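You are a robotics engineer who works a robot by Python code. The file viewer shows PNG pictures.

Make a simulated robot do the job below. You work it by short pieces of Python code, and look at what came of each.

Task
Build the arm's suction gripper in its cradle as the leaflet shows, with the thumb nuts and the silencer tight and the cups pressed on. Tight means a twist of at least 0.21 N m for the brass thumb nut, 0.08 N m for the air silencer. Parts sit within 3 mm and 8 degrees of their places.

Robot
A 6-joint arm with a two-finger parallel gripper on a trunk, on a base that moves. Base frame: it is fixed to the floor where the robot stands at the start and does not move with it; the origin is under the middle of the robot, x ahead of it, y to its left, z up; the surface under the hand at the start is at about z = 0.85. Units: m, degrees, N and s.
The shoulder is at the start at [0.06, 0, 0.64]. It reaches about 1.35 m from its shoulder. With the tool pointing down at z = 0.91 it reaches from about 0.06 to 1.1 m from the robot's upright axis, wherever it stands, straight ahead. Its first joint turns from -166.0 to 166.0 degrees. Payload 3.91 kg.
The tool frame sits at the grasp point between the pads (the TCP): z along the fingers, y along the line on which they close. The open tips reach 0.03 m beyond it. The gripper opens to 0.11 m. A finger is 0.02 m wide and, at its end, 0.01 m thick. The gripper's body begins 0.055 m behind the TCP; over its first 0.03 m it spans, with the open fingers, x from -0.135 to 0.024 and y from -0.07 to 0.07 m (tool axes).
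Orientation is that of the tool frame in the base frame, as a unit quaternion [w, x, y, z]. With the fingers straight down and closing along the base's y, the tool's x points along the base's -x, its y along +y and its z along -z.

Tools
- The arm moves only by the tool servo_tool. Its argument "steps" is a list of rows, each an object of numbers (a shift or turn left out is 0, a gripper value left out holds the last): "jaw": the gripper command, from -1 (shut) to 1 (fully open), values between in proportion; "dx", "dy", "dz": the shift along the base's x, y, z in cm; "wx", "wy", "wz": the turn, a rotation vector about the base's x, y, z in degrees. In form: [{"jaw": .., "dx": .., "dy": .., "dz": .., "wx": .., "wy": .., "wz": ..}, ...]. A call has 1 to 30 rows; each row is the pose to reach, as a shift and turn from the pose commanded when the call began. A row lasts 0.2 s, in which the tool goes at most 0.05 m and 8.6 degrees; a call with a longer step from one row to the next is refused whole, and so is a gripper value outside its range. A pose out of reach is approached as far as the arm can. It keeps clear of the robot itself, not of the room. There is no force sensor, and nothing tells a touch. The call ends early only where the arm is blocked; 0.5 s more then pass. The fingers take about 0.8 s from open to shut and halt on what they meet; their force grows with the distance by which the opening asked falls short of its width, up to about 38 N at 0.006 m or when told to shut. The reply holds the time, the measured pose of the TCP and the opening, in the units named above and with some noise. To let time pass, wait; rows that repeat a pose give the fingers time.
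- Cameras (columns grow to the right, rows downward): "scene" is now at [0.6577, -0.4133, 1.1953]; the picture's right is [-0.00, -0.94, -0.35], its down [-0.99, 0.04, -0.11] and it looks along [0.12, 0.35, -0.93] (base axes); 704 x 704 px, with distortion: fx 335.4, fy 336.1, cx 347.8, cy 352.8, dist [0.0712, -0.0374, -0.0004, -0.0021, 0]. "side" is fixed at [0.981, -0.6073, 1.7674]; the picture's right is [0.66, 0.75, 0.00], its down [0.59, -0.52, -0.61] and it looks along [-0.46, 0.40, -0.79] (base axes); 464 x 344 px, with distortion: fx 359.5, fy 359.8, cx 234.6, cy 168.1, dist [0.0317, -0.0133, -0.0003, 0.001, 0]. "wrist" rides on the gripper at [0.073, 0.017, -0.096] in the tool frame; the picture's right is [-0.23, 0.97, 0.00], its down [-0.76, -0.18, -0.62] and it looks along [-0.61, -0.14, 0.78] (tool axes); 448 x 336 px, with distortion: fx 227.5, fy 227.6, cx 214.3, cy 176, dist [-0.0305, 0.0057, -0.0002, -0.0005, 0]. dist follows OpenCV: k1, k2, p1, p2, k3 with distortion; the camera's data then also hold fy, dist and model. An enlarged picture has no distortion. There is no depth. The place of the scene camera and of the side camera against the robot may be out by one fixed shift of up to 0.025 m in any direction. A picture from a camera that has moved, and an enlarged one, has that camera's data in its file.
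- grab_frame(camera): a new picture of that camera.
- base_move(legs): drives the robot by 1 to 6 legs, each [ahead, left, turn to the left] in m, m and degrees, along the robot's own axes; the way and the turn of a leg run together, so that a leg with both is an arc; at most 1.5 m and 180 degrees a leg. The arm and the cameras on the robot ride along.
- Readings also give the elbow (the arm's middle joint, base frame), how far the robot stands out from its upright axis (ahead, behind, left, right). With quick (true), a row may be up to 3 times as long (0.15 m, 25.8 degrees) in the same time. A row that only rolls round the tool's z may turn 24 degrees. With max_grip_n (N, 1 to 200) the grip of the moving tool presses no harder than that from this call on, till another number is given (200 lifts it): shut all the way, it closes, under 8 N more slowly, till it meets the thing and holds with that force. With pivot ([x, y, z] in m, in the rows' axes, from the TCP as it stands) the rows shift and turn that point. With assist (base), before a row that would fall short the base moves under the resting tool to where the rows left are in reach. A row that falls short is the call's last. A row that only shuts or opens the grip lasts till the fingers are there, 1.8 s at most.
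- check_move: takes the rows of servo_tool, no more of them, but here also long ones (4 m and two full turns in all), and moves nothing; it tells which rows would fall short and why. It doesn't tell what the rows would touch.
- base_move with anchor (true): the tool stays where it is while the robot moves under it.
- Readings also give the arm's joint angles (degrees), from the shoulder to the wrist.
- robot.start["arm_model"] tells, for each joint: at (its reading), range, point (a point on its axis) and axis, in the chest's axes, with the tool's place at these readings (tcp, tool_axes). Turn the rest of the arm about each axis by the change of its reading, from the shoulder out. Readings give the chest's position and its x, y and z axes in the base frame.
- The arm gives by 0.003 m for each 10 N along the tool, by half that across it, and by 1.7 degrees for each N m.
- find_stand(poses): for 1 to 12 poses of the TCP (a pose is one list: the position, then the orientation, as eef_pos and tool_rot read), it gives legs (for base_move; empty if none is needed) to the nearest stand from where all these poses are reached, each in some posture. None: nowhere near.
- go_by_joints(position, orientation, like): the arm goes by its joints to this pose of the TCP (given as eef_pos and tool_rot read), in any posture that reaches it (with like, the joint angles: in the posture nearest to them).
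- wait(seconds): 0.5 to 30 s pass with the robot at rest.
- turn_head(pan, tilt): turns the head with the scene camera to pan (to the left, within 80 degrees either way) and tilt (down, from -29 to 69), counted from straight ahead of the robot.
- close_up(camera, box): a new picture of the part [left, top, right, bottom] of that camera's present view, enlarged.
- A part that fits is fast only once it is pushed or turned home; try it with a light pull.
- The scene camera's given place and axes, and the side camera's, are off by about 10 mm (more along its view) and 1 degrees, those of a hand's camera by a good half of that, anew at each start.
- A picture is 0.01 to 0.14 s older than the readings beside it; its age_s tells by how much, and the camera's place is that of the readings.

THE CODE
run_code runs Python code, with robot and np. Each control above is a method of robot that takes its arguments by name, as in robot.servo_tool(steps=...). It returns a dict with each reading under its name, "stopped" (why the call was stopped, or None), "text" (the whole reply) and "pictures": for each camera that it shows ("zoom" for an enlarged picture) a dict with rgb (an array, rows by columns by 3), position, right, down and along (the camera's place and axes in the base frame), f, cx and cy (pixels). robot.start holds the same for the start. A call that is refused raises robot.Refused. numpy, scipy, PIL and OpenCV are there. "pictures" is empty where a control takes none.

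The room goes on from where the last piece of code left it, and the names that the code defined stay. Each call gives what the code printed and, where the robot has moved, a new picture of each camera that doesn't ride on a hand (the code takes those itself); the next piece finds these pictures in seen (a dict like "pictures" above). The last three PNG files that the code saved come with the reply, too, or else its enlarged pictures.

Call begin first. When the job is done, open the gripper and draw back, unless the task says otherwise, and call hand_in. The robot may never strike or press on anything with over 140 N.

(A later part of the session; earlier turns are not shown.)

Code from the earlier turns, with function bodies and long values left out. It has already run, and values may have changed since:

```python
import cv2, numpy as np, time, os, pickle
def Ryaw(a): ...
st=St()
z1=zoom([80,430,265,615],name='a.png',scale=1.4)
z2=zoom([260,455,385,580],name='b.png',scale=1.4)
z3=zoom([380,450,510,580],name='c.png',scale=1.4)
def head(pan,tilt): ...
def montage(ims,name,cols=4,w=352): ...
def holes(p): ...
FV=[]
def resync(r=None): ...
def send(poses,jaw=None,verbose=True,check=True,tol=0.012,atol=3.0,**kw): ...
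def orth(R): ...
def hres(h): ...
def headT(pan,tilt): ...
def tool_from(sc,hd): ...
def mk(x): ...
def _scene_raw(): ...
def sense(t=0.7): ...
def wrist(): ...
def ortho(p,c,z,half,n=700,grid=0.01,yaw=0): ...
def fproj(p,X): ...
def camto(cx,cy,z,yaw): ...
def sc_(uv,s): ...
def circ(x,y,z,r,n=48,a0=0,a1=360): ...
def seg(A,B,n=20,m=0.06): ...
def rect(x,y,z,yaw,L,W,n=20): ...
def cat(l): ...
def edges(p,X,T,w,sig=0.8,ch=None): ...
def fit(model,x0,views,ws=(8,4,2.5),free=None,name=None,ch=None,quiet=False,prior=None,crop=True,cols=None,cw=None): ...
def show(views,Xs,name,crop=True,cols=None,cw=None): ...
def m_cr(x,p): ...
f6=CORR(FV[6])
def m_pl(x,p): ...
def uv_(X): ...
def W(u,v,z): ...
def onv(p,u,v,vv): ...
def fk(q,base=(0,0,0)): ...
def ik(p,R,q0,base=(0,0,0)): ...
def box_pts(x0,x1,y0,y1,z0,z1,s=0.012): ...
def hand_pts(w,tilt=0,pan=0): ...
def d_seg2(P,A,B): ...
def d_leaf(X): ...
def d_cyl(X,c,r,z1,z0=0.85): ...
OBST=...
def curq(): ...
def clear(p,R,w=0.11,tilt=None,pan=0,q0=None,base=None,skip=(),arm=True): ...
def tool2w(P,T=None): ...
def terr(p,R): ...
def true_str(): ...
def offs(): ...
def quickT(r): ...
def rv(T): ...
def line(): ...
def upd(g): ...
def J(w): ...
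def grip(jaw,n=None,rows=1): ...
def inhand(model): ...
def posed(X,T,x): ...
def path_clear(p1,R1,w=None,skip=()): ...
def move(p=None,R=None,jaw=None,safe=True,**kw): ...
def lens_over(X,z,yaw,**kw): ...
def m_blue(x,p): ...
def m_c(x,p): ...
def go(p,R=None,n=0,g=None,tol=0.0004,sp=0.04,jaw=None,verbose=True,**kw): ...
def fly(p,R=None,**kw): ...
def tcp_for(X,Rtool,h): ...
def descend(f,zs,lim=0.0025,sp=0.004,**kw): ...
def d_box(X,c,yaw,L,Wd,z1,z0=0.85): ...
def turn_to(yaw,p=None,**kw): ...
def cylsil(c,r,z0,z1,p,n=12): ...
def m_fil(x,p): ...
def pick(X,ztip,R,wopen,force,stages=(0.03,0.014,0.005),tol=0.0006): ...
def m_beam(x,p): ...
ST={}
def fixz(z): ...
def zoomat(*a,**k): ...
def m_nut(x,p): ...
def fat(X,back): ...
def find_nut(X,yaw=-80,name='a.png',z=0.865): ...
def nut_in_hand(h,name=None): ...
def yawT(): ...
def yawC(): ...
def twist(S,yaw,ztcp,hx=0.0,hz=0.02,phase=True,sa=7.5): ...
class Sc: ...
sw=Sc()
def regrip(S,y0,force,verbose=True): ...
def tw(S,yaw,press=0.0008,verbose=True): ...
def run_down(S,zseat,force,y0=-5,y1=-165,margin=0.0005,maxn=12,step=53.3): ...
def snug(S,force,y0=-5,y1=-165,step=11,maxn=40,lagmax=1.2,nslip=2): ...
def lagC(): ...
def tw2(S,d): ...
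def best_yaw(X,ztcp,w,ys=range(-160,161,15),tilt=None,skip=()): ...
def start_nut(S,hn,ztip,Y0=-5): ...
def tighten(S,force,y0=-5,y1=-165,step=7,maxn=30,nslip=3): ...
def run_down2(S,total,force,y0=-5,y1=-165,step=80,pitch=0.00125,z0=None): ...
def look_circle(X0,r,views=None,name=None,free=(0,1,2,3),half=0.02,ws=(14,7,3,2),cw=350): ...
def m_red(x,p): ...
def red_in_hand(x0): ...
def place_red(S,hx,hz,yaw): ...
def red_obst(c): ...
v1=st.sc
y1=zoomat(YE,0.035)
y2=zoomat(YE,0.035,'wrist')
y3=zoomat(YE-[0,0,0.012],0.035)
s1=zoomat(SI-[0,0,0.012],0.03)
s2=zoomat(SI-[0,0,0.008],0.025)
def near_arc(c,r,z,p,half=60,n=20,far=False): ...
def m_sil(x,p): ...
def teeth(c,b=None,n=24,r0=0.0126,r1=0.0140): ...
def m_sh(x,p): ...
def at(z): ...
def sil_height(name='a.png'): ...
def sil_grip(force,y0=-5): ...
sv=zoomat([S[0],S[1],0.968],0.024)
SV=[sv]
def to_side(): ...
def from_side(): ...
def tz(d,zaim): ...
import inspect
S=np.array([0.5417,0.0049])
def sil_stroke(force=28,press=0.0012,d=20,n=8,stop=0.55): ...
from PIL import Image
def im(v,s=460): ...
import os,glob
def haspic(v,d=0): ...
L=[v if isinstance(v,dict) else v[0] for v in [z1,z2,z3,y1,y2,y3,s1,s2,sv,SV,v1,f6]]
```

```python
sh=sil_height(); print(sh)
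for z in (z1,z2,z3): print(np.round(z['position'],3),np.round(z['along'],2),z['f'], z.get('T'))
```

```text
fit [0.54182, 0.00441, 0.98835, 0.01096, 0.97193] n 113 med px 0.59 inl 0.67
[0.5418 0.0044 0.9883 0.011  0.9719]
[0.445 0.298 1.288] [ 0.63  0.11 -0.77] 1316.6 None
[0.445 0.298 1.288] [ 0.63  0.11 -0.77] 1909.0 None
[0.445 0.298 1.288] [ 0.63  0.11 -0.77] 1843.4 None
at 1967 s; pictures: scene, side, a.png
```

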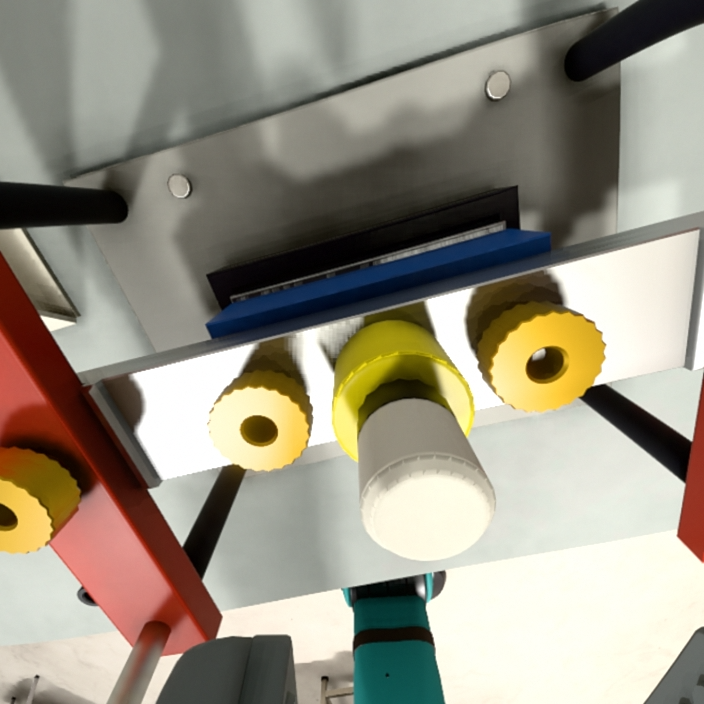

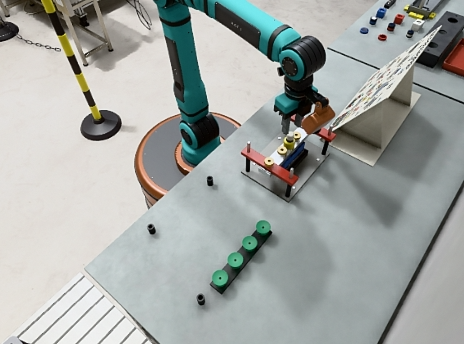

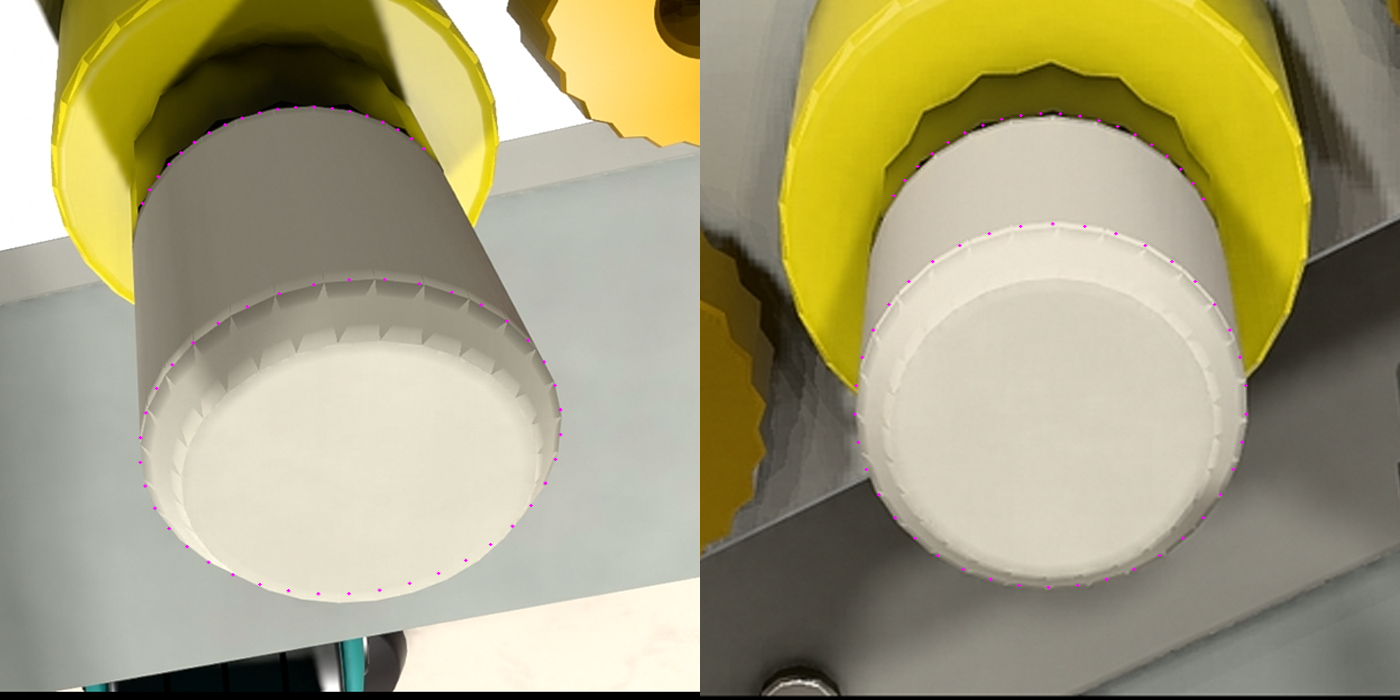

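```python
st.skip=[]
fly([S[0],S[1],1.09],verbose=False); fly(W(-0.19,0.22,1.09),Ryaw(10),verbose=False); fly(W(-0.19,0.37,1.09),Ryaw(10),verbose=False); head(0,-28); sense(0.5)
def LF(v,s): # point on the leaflet, s from 0 (foot) to 1 (top)
    return np.array(W(0.034+s*0.148,v,0.854+s*0.257))
def leafrect(z,v0,v1,s0,s1,w=1400):
    h=int(w*(s1-s0)*0.2966/abs(v0-v1)); vv,ss=np.meshgrid(np.linspace(v0,v1,w),np.linspace(s1,s0,h))
    O=LF(0,0); X=O+vv[...,None]*(LF(1,0)-O)+ss[...,None]*(LF(0,1)-O)
    uv=fproj(z,X.reshape(-1,3)).reshape(h,w,2).astype(np.float32)
    return cv2.remap(z['rgb'],uv[...,0],uv[...,1],cv2.INTER_CUBIC)
za_=zoomat(LF(0.25,0.42),0.09)
Image.fromarray(leafrect(za_,0.36,0.15,0.2,0.7)).save('b.png')
Image.fromarray(leafrect(st.sc,0.58,0.15,0,1)).save('c.png')
```

```text
at 1977 s; pictures: scene, side, b.png, c.png
```

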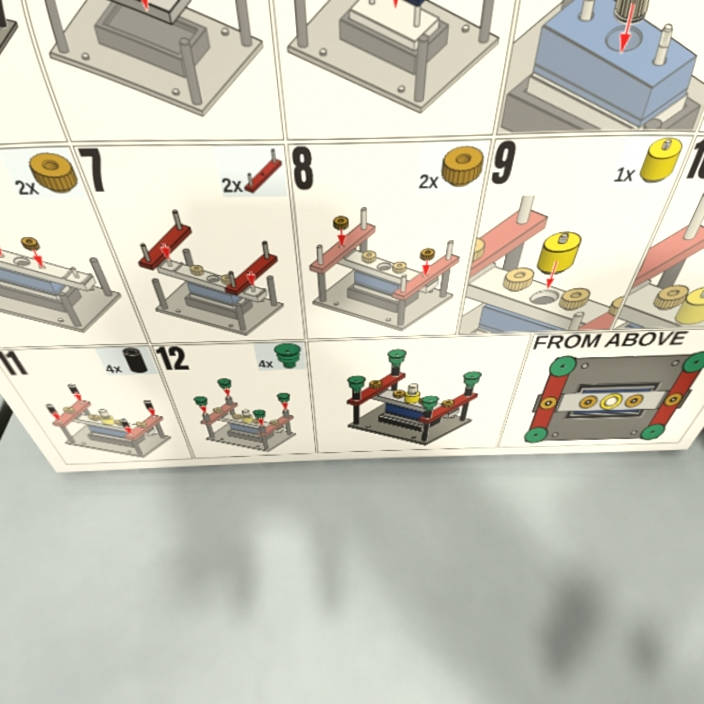

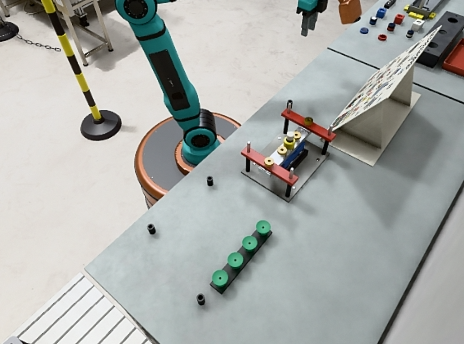

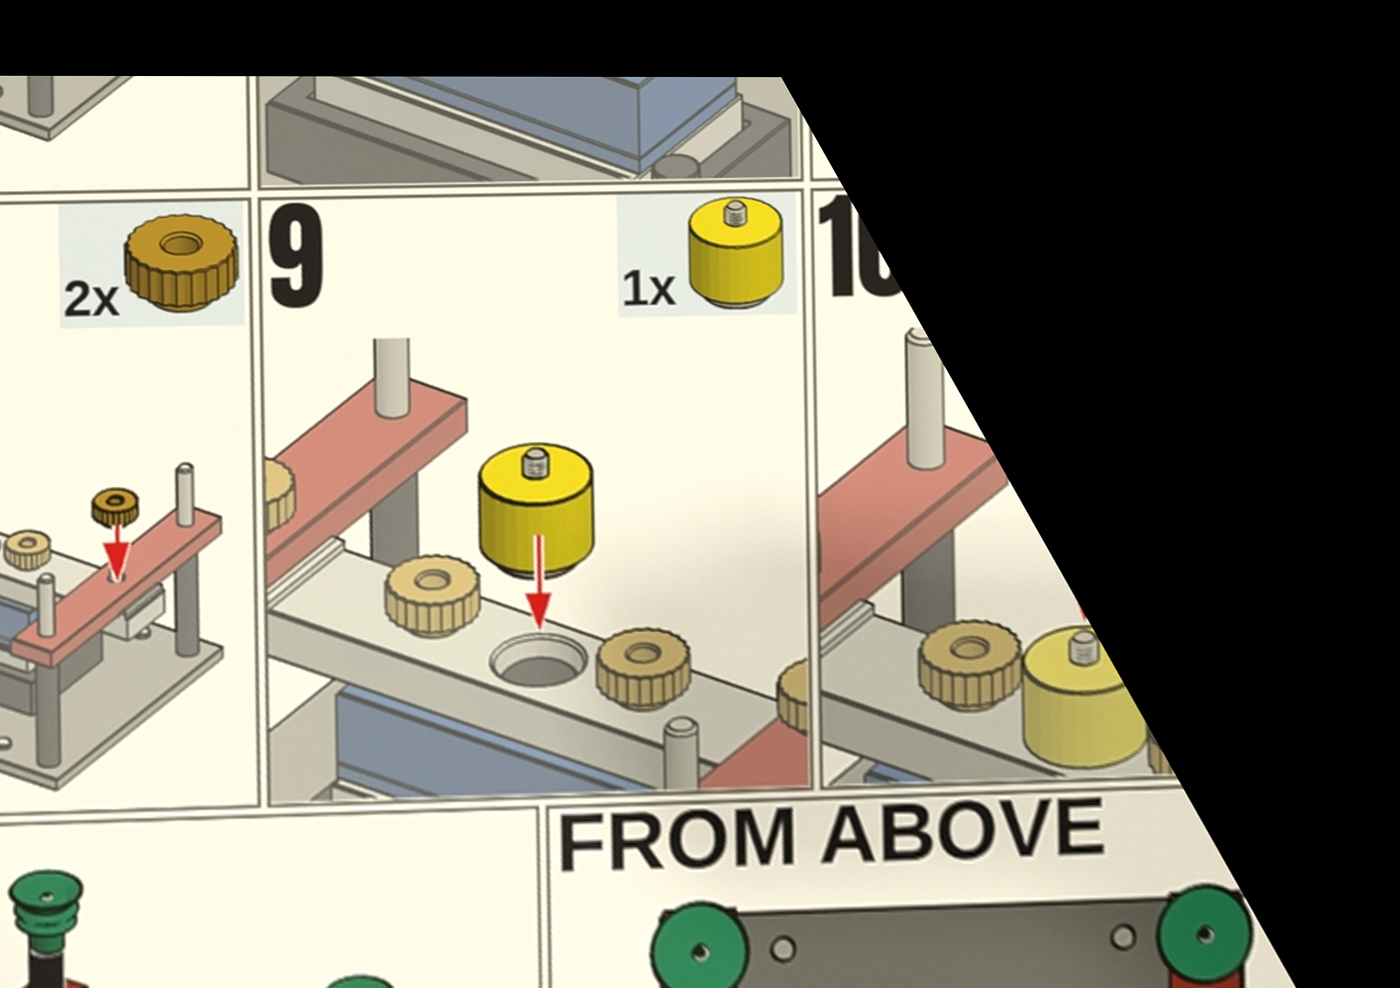

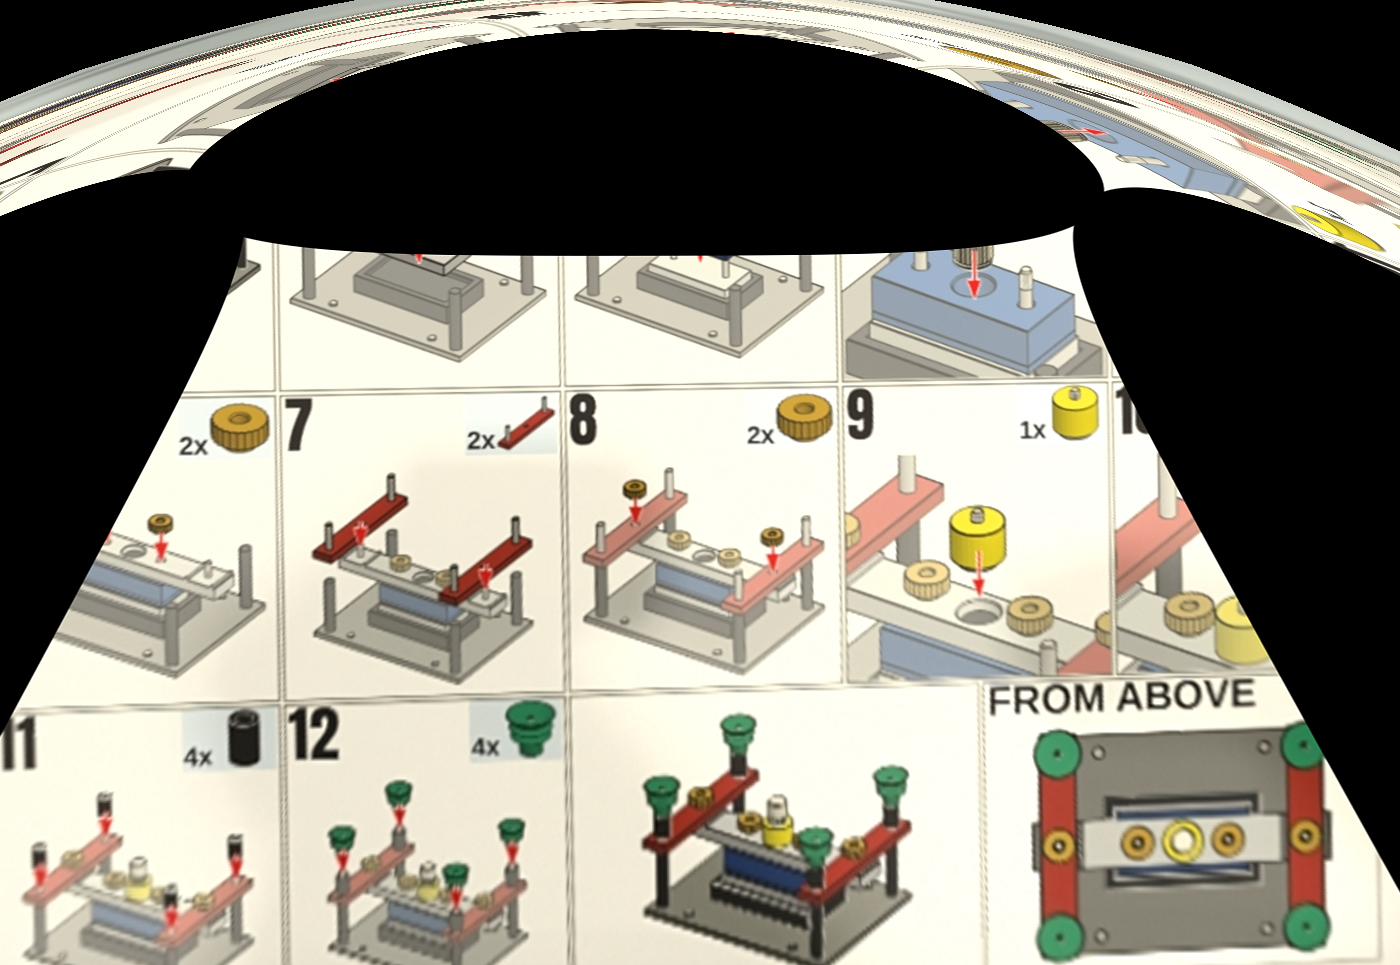

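```python
print(ST)
head(0,22); fly(W(-0.19,0.10,1.09),Ryaw(-5),verbose=False); fly([S[0],S[1],1.09],Ryaw(-5),verbose=False); st.yaw=-5
st.skip=[('fing','beamC'),('fing','nutA'),('fing','nutB'),('fing','yel')]
go([S[0],S[1],1.04],Ryaw(-5),verbose=False)
print({k:OBST[k] for k in OBST if k.startswith('nut') or k=='yel'})
ims=[zoomat([*ST[k][:2],0.945],0.022) for k in 'AB']+[zoomat([S[0],S[1],0.94],0.03)]
montage(ims,'b.png',cols=3,w=460)
```

```text
{'A': array([0.5355, 0.0427, 0.9463, 0.003 ]), 'B': array([ 0.5488, -0.0325,  0.9465,  0.003 ]), 'C': array([0.5252, 0.1078, 0.9581, 0.003 ]), 'D': array([ 0.5598, -0.0973,  0.9582,  0.003 ])}
{'nutB': <function <lambda> at 0x7fa82f696a20>, 'nutA': <function <lambda> at 0x7fa82f6979c0>, 'nutD': <function <lambda> at 0x7fa82f5b4a40>, 'nutC': <function <lambda> at 0x7fa82f660ae0>, 'yel': <function <lambda> at 0x7fa82f666480>}
at 1987 s; pictures: scene, side, b.png
```

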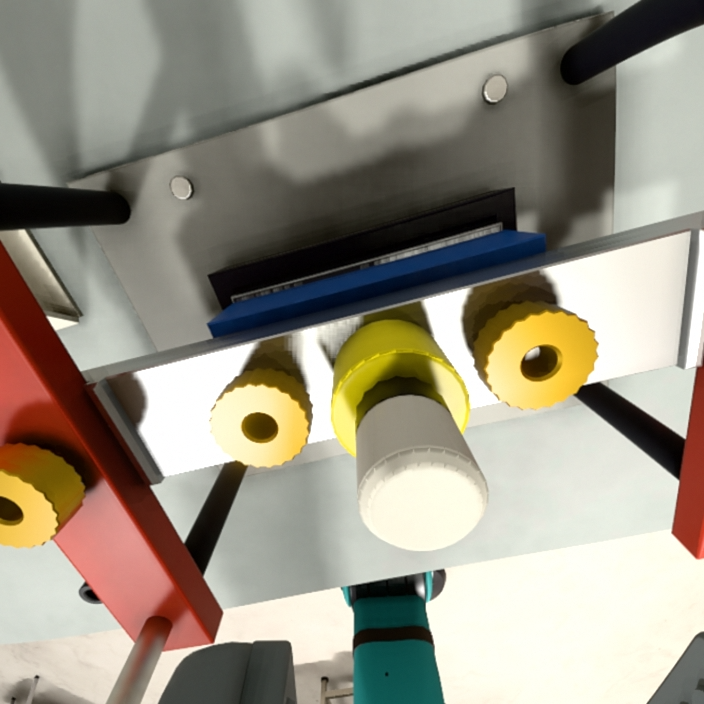

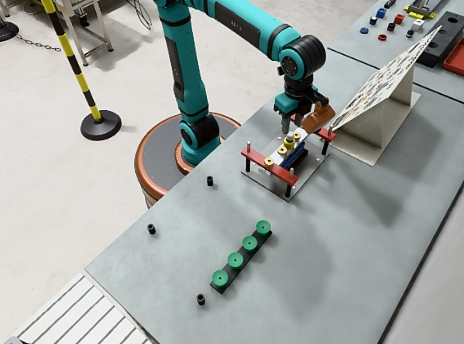

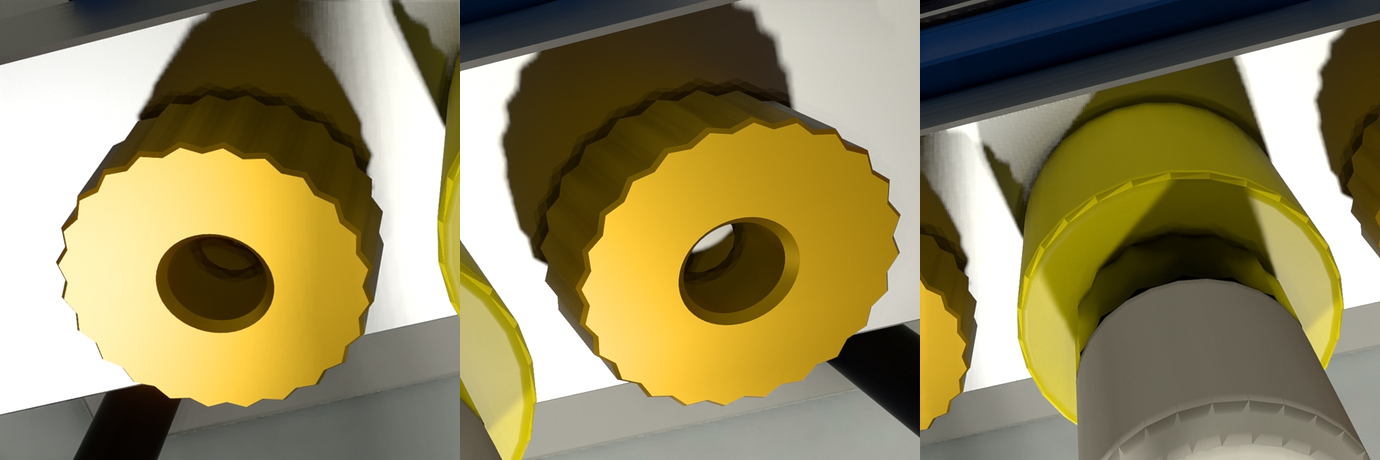

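```python
for k in 'AB':
    X=[*ST[k][:2],0.953]
    try: print(k,look_circle(X,0.005,half=0.016,name='c.png' if k=='A' else 'w.png',ws=(30,14,7,3)))
    except Exception as e: print(k,e)
S=np.array([0.5418,0.0045])
sil_grip(20); z0=st.T[0][2]
ims=[]
for dz in (0,0.0008,0.0016,0.0024,0,-0.001):
    tz(0,z0+dz); ims.append(zoomat([S[0]+0.016,S[1],0.937],0.014))
montage(ims,'b.png',cols=3,w=460)
```

```text
fit [0.53549, 0.04188, 0.95365, 0.00513] n 82 med px 0.09 inl 0.72
A [0.5355 0.0419 0.9537 0.0051]
fit [0.54852, -0.03228, 0.95374, 0.00513] n 87 med px 0.09 inl 0.75
B [ 0.5485 -0.0323  0.9537  0.0051]
regrip h [ 0.58 -0.7  32.99] w 0.0209 lag -0.21 ph 8.6
 yaw -5 turned 947 lag 0.07 -> 0.07 zb 0.96229 (+-0.06) xy [0.9 0.7] w 0.0209
 yaw -5 turned 947 lag 0.07 -> 0.06 zb 0.96292 (+-0.23) xy [0.6 0.1] w 0.0209
 yaw -5 turned 947 lag 0.05 -> 0.06 zb 0.96376 (+-0.19) xy [0.6 0.2] w 0.0209
 yaw -5 turned 947 lag 0.06 -> 0.06 zb 0.96514 (+0.39) xy [-0.2  0.5] w 0.0209
 yaw -5 turned 947 lag 0.05 -> 0.05 zb 0.96294 (+0.59) xy [-0.1 -0.1] w 0.0209
 yaw -5 turned 947 lag 0.05 -> 0.05 zb 0.96222 (+0.87) xy [-0.1 -0. ] w 0.0209
at 2001 s; pictures: scene, side, c.png, w.png, b.png
```

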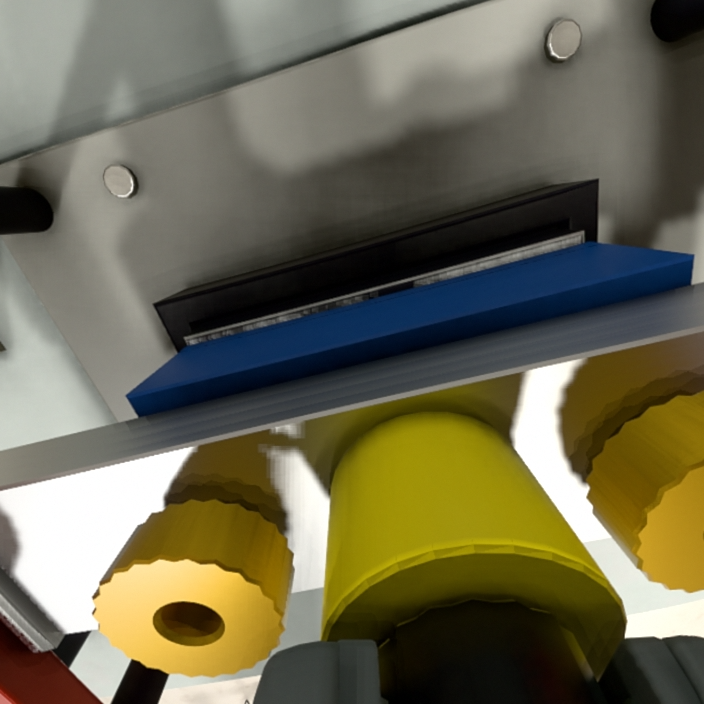

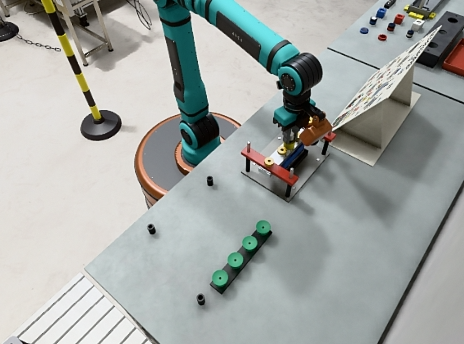

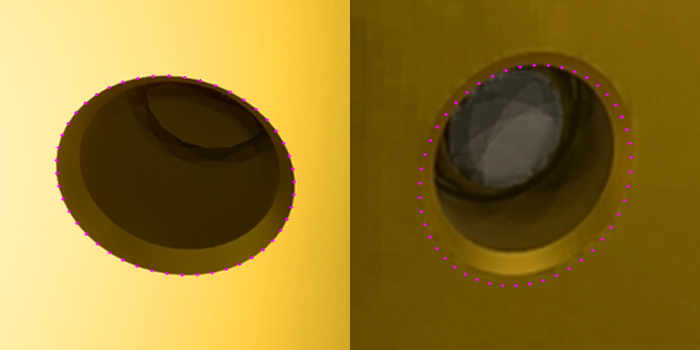

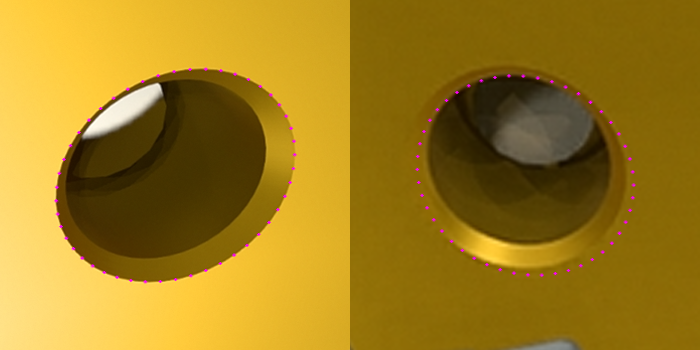

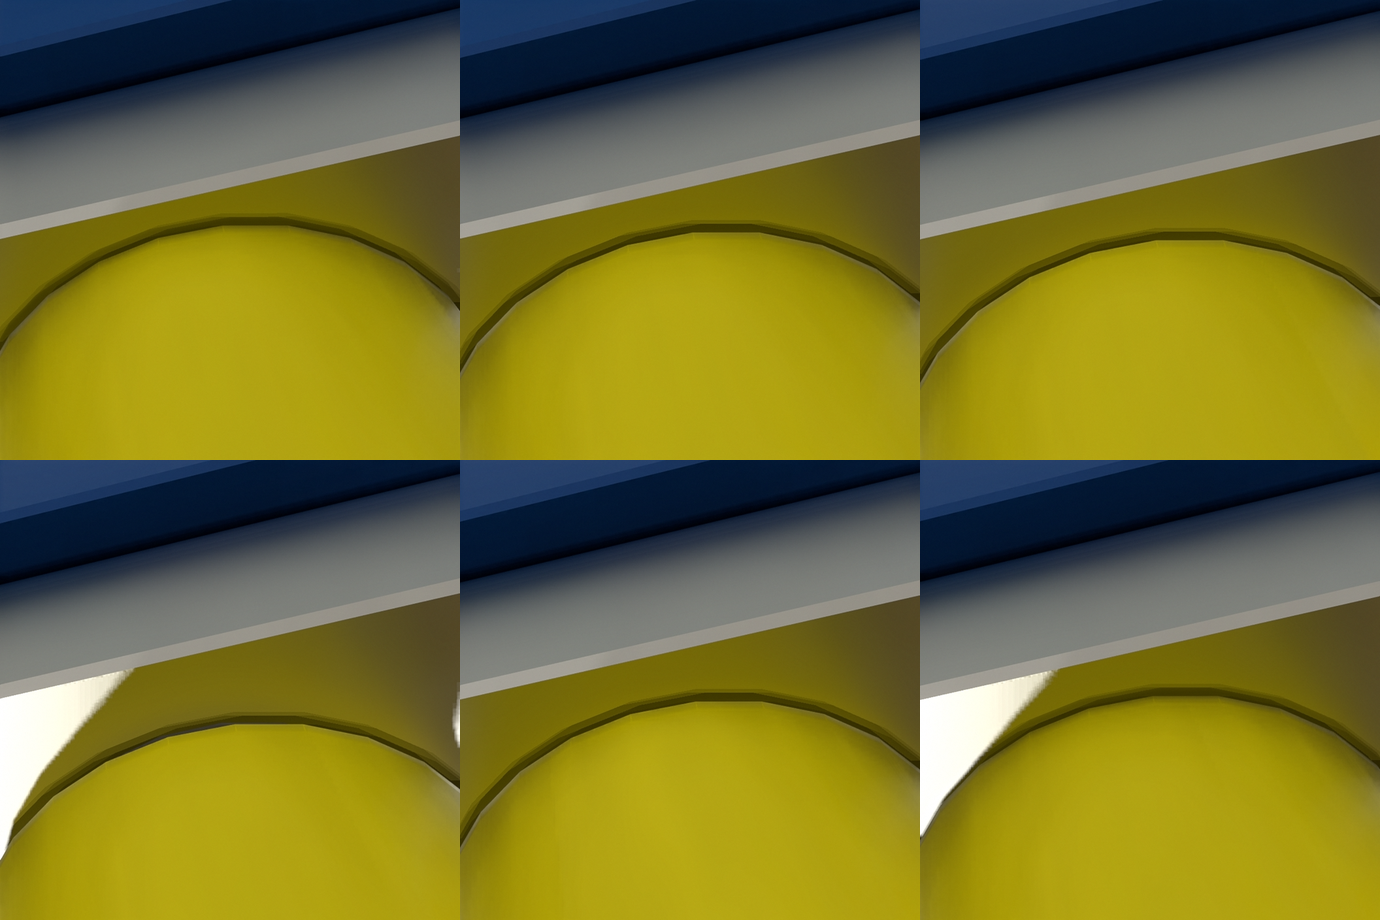

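```python
sh=sil_height(); print(sh)
to_side()
v1=zoomat([S[0],S[1],0.936],0.024); v2=zoomat([S[0],S[1],0.963],0.024)
print(np.round(v1['position'],4))
Image.fromarray(np.hstack([np.rot90(v1['rgb'],-1),np.rot90(v2['rgb'],-1)])).save('b.png')
```

```text
fit [0.54173, 0.00445, 0.98822, 0.01096, 0.97188] n 115 med px 0.62 inl 0.68
[0.5417 0.0044 0.9882 0.011  0.9719]
[0.685  0.0418 0.9683]
at 2020 s; pictures: scene, side, a.png, b.png
```

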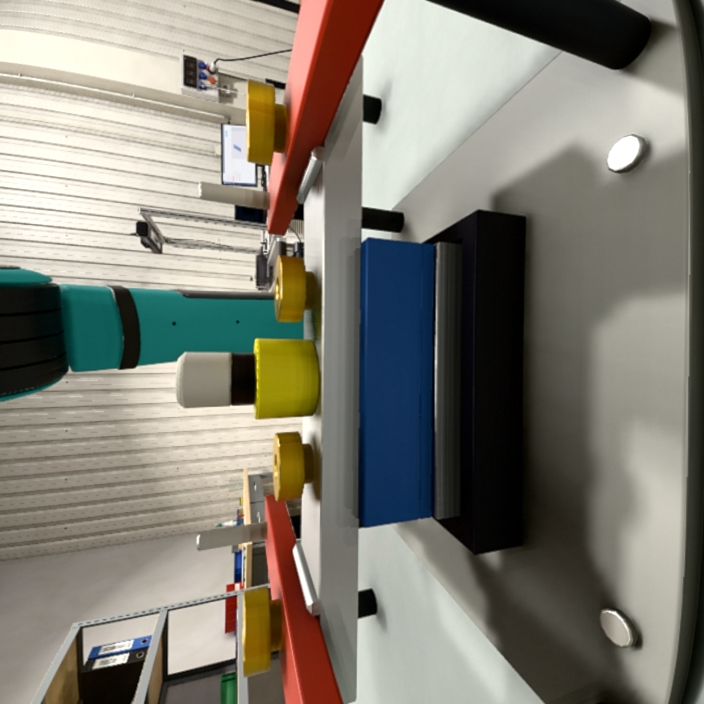

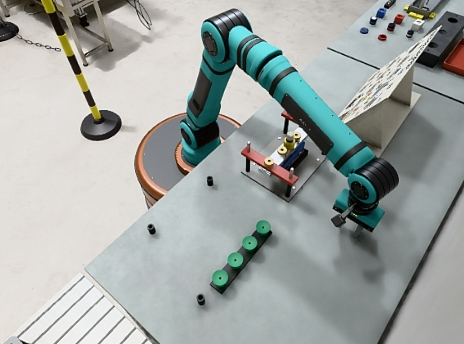

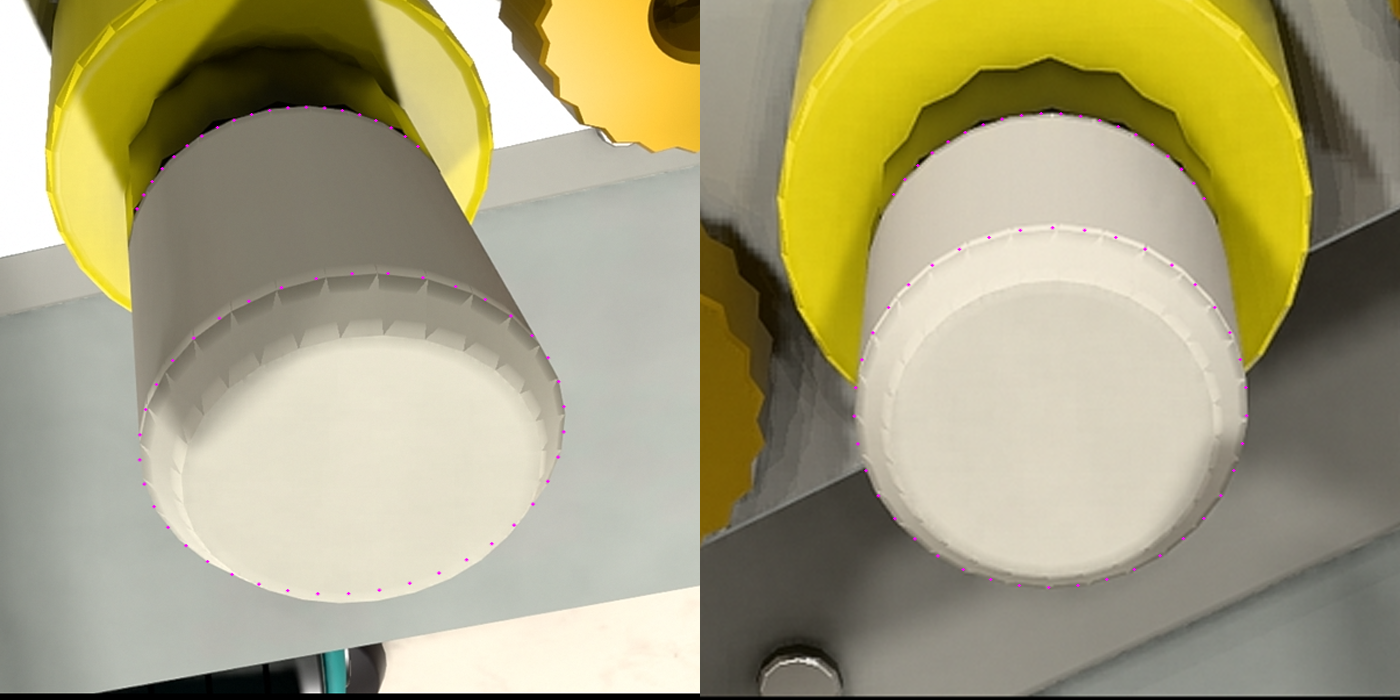

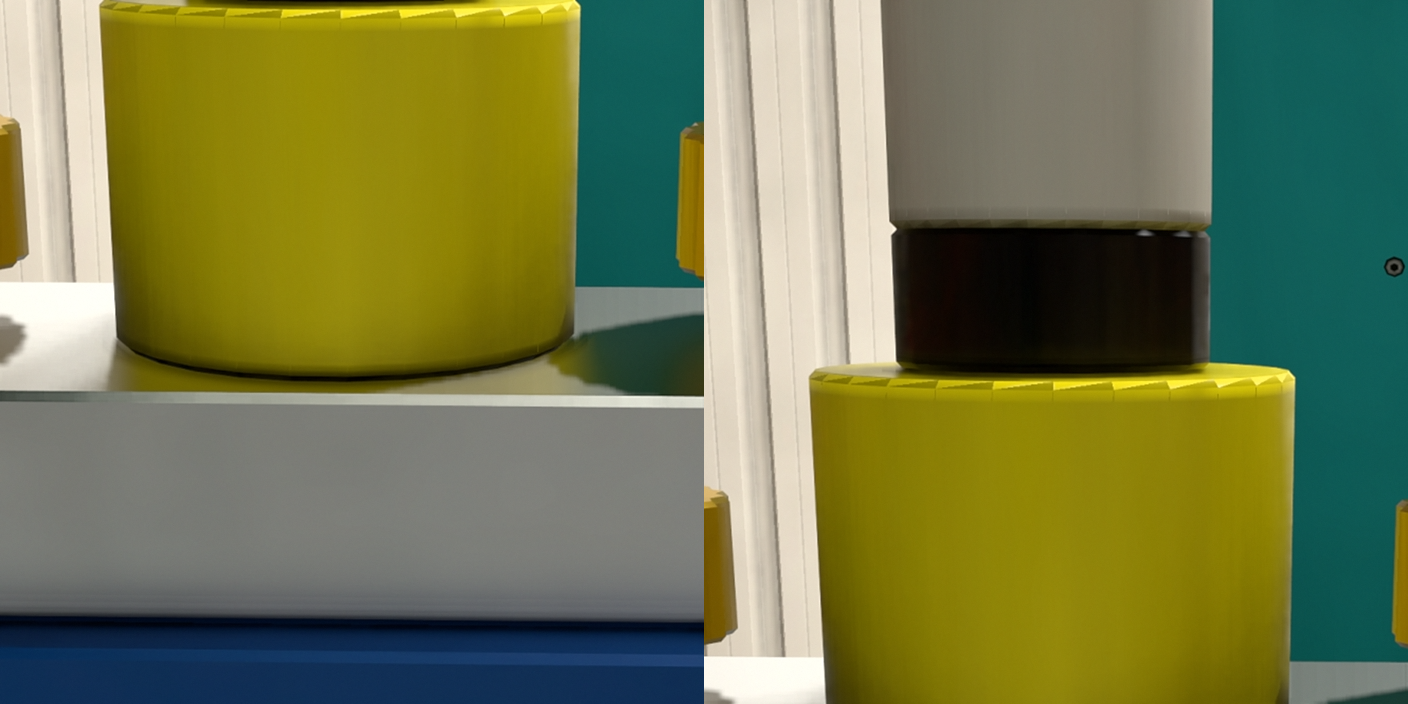

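```python
from_side(); st.yaw=-5
st.skip=[('fing','beamC'),('fing','nutA'),('fing','nutB'),('fing','yel')]
fly([S[0],S[1],1.08],verbose=False); go([S[0],S[1],1.04],verbose=False)
sh=sil_height(); S=sh[:2].copy()
sil_grip(200); z0=st.T[0][2]
for dz in (0,-0.0015,-0.003,-0.0045,-0.006,-0.003,0,0.001,0.002,0):
    print(dz*1000,end=' '); tz(0,z0+dz)
sh=sil_height()
```

```text
fit [0.54179, 0.00453, 0.98835, 0.01096, 0.97191] n 113 med px 0.61 inl 0.65
regrip h [ 0.74  0.78 34.16] w 0.0205 lag -0.25 ph 6.7
0  yaw -5 turned 947 lag -0.13 -> -0.13 zb 0.96228 (+-0.08) xy [-0.1  0.3] w 0.0205
-1.5  yaw -5 turned 947 lag -0.13 -> -0.13 zb 0.96214 (+1.29) xy [-0.2  0.4] w 0.0205
-3.0  yaw -5 turned 947 lag -0.13 -> -0.12 zb 0.96212 (+2.77) xy [-0.2  0.5] w 0.0205
-4.5  yaw -5 turned 947 lag -0.13 -> -0.16 zb 0.96197 (+4.11) xy [0.1 0.7] w 0.0205
-6.0  yaw -5 turned 947 lag -0.16 -> -0.17 zb 0.96200 (+5.65) xy [0.2 0.5] w 0.0205
-3.0  yaw -5 turned 947 lag -0.17 -> -0.15 zb 0.96197 (+2.61) xy [0.1 0.6] w 0.0205
0  yaw -5 turned 947 lag -0.14 -> -0.13 zb 0.96205 (+-0.30) xy [0.1 0.5] w 0.0205
1.0  yaw -5 turned 947 lag -0.13 -> -0.13 zb 0.96375 (+0.39) xy [0.1 0.7] w 0.0205
2.0  yaw -5 turned 947 lag -0.13 -> -0.13 zb 0.96376 (+-0.60) xy [0.1 0.6] w 0.0205
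0  yaw -5 turned 947 lag -0.12 -> -0.12 zb 0.96274 (+0.38) xy [0.2 1. ] w 0.0205
fit [0.54224, 0.00518, 0.98848, 0.01096, 0.97211] n 115 med px 0.60 inl 0.63
at 2059 s; pictures: scene, side, a.png
```

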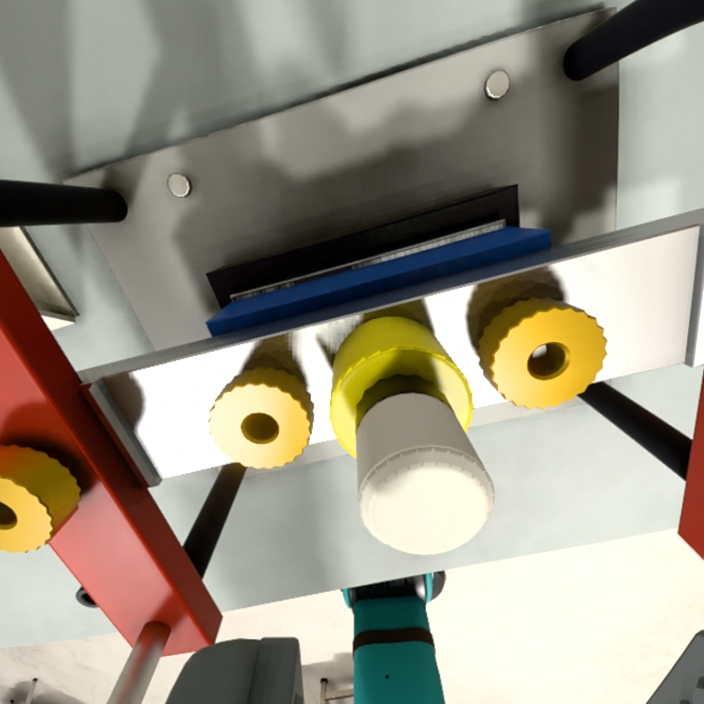

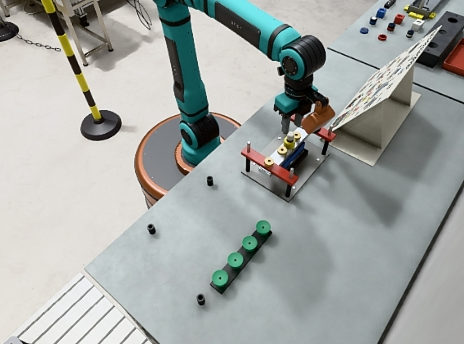

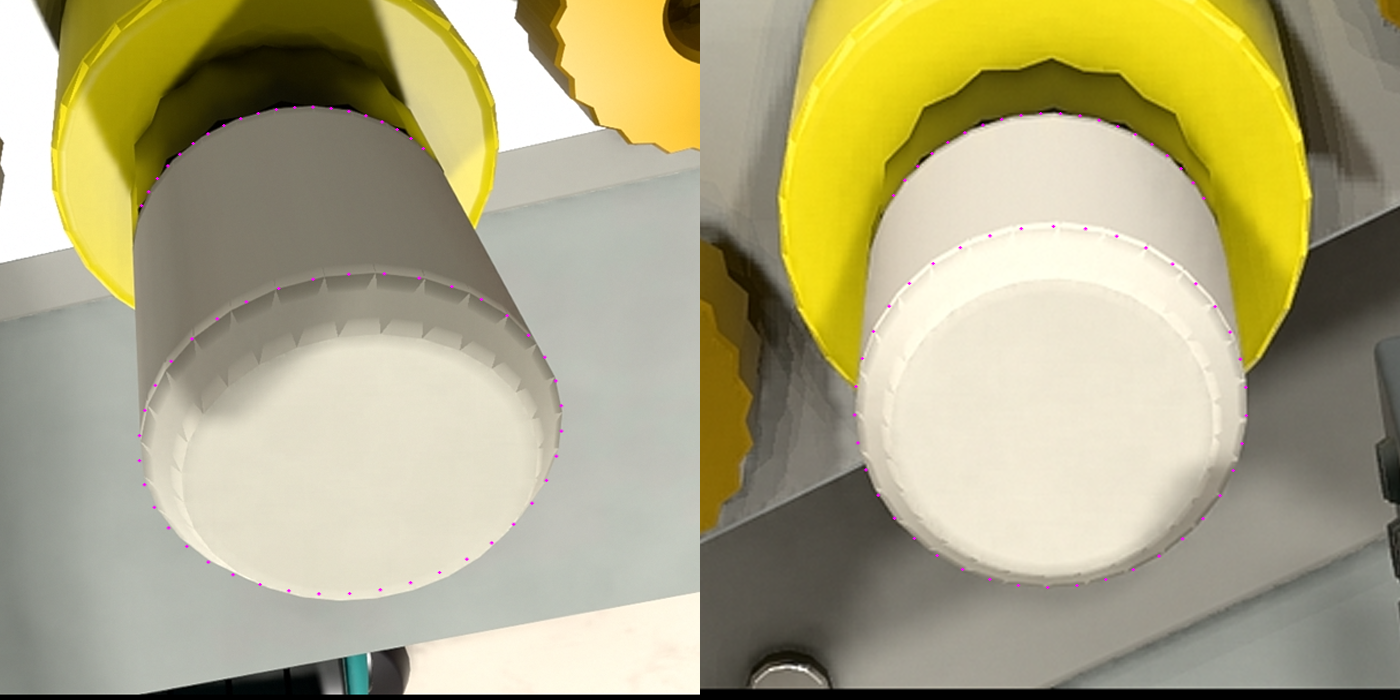

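```python
S=np.array([0.5421,0.0049])
sil_grip(200); z0=st.T[0][2]
for dz in (0,0.0015,0.003,0.0045,0.006,0.008):
    print(dz*1000,end=' '); tz(0,z0+dz)
    if z0+dz-st.T[0][2]>0.0015: print('resists'); break
else:
    tz(0,z0+0.02); tz(0,z0+0.04)
a=zoomat([S[0],S[1],0.936],0.025); b=zoomat([S[0],S[1],0.936],0.03,'wrist')
montage([a,b],'b.png',cols=2,w=700)
```

```text
regrip h [ 0.49  0.03 33.15] w 0.0206 lag -0.32 ph 7.2
0  yaw -5 turned 947 lag 0.01 -> 0.01 zb 0.96247 (+-0.00) xy [ 0.1 -0.1] w 0.0206
1.5  yaw -5 turned 947 lag 0.01 -> 0.01 zb 0.96319 (+-0.78) xy [0.1 0. ] w 0.0206
3.0  yaw -5 turned 947 lag 0.01 -> 0.01 zb 0.96499 (+-0.48) xy [0.1 0.1] w 0.0206
4.5  yaw -5 turned 947 lag 0.01 -> 0.01 zb 0.96669 (+-0.28) xy [0.1 0.3] w 0.0206
6.0  yaw -5 turned 947 lag 0.01 -> 0.01 zb 0.96849 (+0.02) xy [0.1 0.4] w 0.0206
8.0  yaw -5 turned 947 lag 0.01 -> 0.01 zb 0.97020 (+-0.28) xy [-0.  -0.5] w 0.0206
 yaw -5 turned 947 lag 0.02 -> 0.01 zb 0.98199 (+-0.48) xy [-0.  -0.4] w 0.0206
 yaw -5 turned 947 lag 0.01 -> 0.01 zb 1.00339 (+0.92) xy [-0.2 -1.1] w 0.0206
at 2075 s; pictures: scene, side, b.png
```

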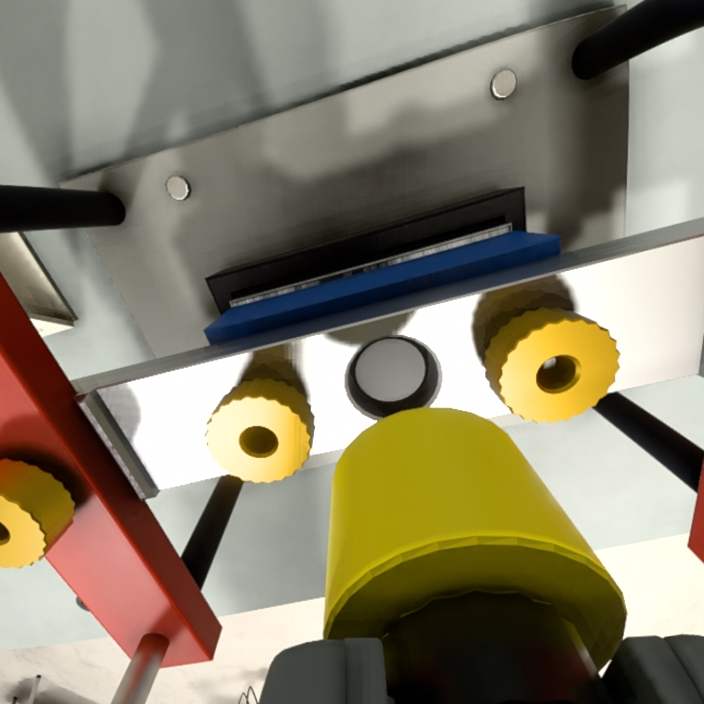

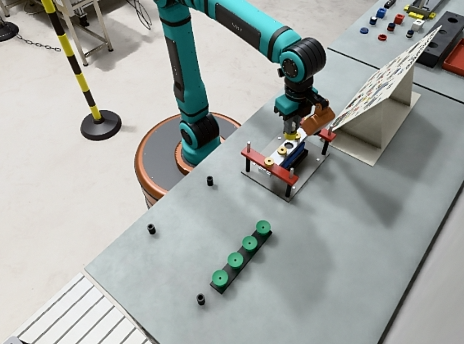

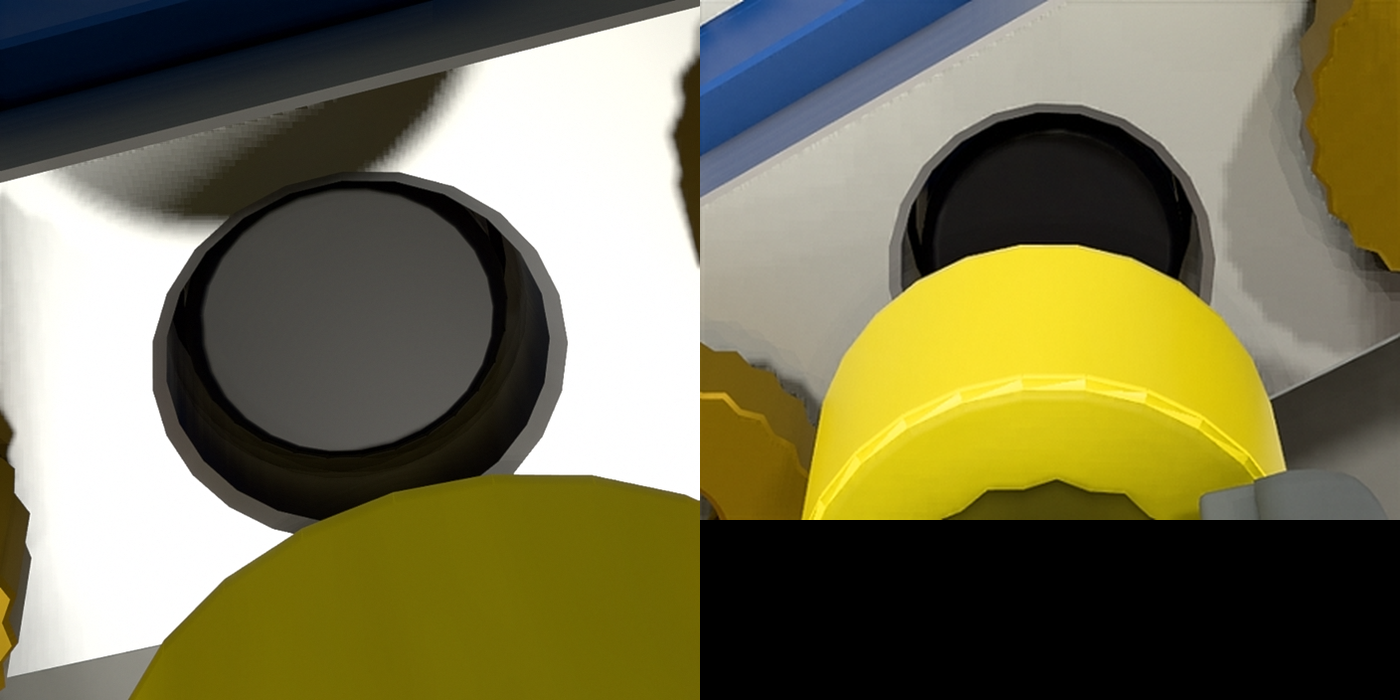

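```python
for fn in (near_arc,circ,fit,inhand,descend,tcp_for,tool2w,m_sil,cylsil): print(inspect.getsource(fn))
hc=fit(m_c,[S[0],S[1],0.936,0.0145],[a,b],ws=(20,10,5,3),name='c.png')
zb=st.T[0][2]-sw.hz
a2=zoomat([S[0],S[1],zb-0.012],0.03); b2=zoomat([S[0],S[1],zb-0.012],0.03,'wrist')
def m_ej(x,p): return cat([near_arc(x[0],x[1],x[2],x[3],p),near_arc(x[4],x[5],x[2]+x[6],x[3],p)])
print(zb,st.T)
```

```text
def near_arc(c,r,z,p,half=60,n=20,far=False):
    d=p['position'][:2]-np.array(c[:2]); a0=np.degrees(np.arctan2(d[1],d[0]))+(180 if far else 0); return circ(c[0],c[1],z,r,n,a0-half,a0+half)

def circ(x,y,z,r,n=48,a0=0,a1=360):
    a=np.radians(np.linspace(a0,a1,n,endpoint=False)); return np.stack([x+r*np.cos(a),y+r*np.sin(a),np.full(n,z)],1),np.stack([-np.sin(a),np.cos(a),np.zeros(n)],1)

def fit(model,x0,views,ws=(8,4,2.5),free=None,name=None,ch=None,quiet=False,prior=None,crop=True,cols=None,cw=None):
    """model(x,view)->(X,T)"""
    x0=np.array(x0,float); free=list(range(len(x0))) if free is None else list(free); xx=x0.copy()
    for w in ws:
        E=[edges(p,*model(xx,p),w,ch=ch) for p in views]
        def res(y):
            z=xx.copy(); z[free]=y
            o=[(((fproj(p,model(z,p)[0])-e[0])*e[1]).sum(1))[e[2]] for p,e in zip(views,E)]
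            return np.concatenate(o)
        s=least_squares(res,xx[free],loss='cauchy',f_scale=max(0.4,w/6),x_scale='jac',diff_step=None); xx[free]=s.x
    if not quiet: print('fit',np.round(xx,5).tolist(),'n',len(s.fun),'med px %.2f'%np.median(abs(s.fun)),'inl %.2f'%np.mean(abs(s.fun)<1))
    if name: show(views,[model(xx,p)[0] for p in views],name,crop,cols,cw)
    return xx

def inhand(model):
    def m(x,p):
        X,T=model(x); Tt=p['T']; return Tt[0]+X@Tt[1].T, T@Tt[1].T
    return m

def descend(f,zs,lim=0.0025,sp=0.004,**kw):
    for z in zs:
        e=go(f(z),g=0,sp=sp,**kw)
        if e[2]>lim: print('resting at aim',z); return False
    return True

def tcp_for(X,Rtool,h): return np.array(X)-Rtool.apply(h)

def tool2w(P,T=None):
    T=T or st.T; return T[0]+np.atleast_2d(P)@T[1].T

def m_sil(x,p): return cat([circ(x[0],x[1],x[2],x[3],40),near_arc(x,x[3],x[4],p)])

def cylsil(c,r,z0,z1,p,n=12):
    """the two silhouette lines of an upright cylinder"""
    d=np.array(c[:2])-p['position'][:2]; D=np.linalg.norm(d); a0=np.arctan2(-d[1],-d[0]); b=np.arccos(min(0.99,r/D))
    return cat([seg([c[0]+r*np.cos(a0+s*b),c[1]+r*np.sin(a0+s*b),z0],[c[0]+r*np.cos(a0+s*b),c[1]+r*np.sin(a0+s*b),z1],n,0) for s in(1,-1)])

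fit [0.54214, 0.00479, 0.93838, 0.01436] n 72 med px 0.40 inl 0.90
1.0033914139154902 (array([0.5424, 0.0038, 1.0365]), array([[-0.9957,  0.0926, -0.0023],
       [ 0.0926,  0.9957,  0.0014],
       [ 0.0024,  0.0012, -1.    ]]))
at 2075 s; pictures: c.png
```

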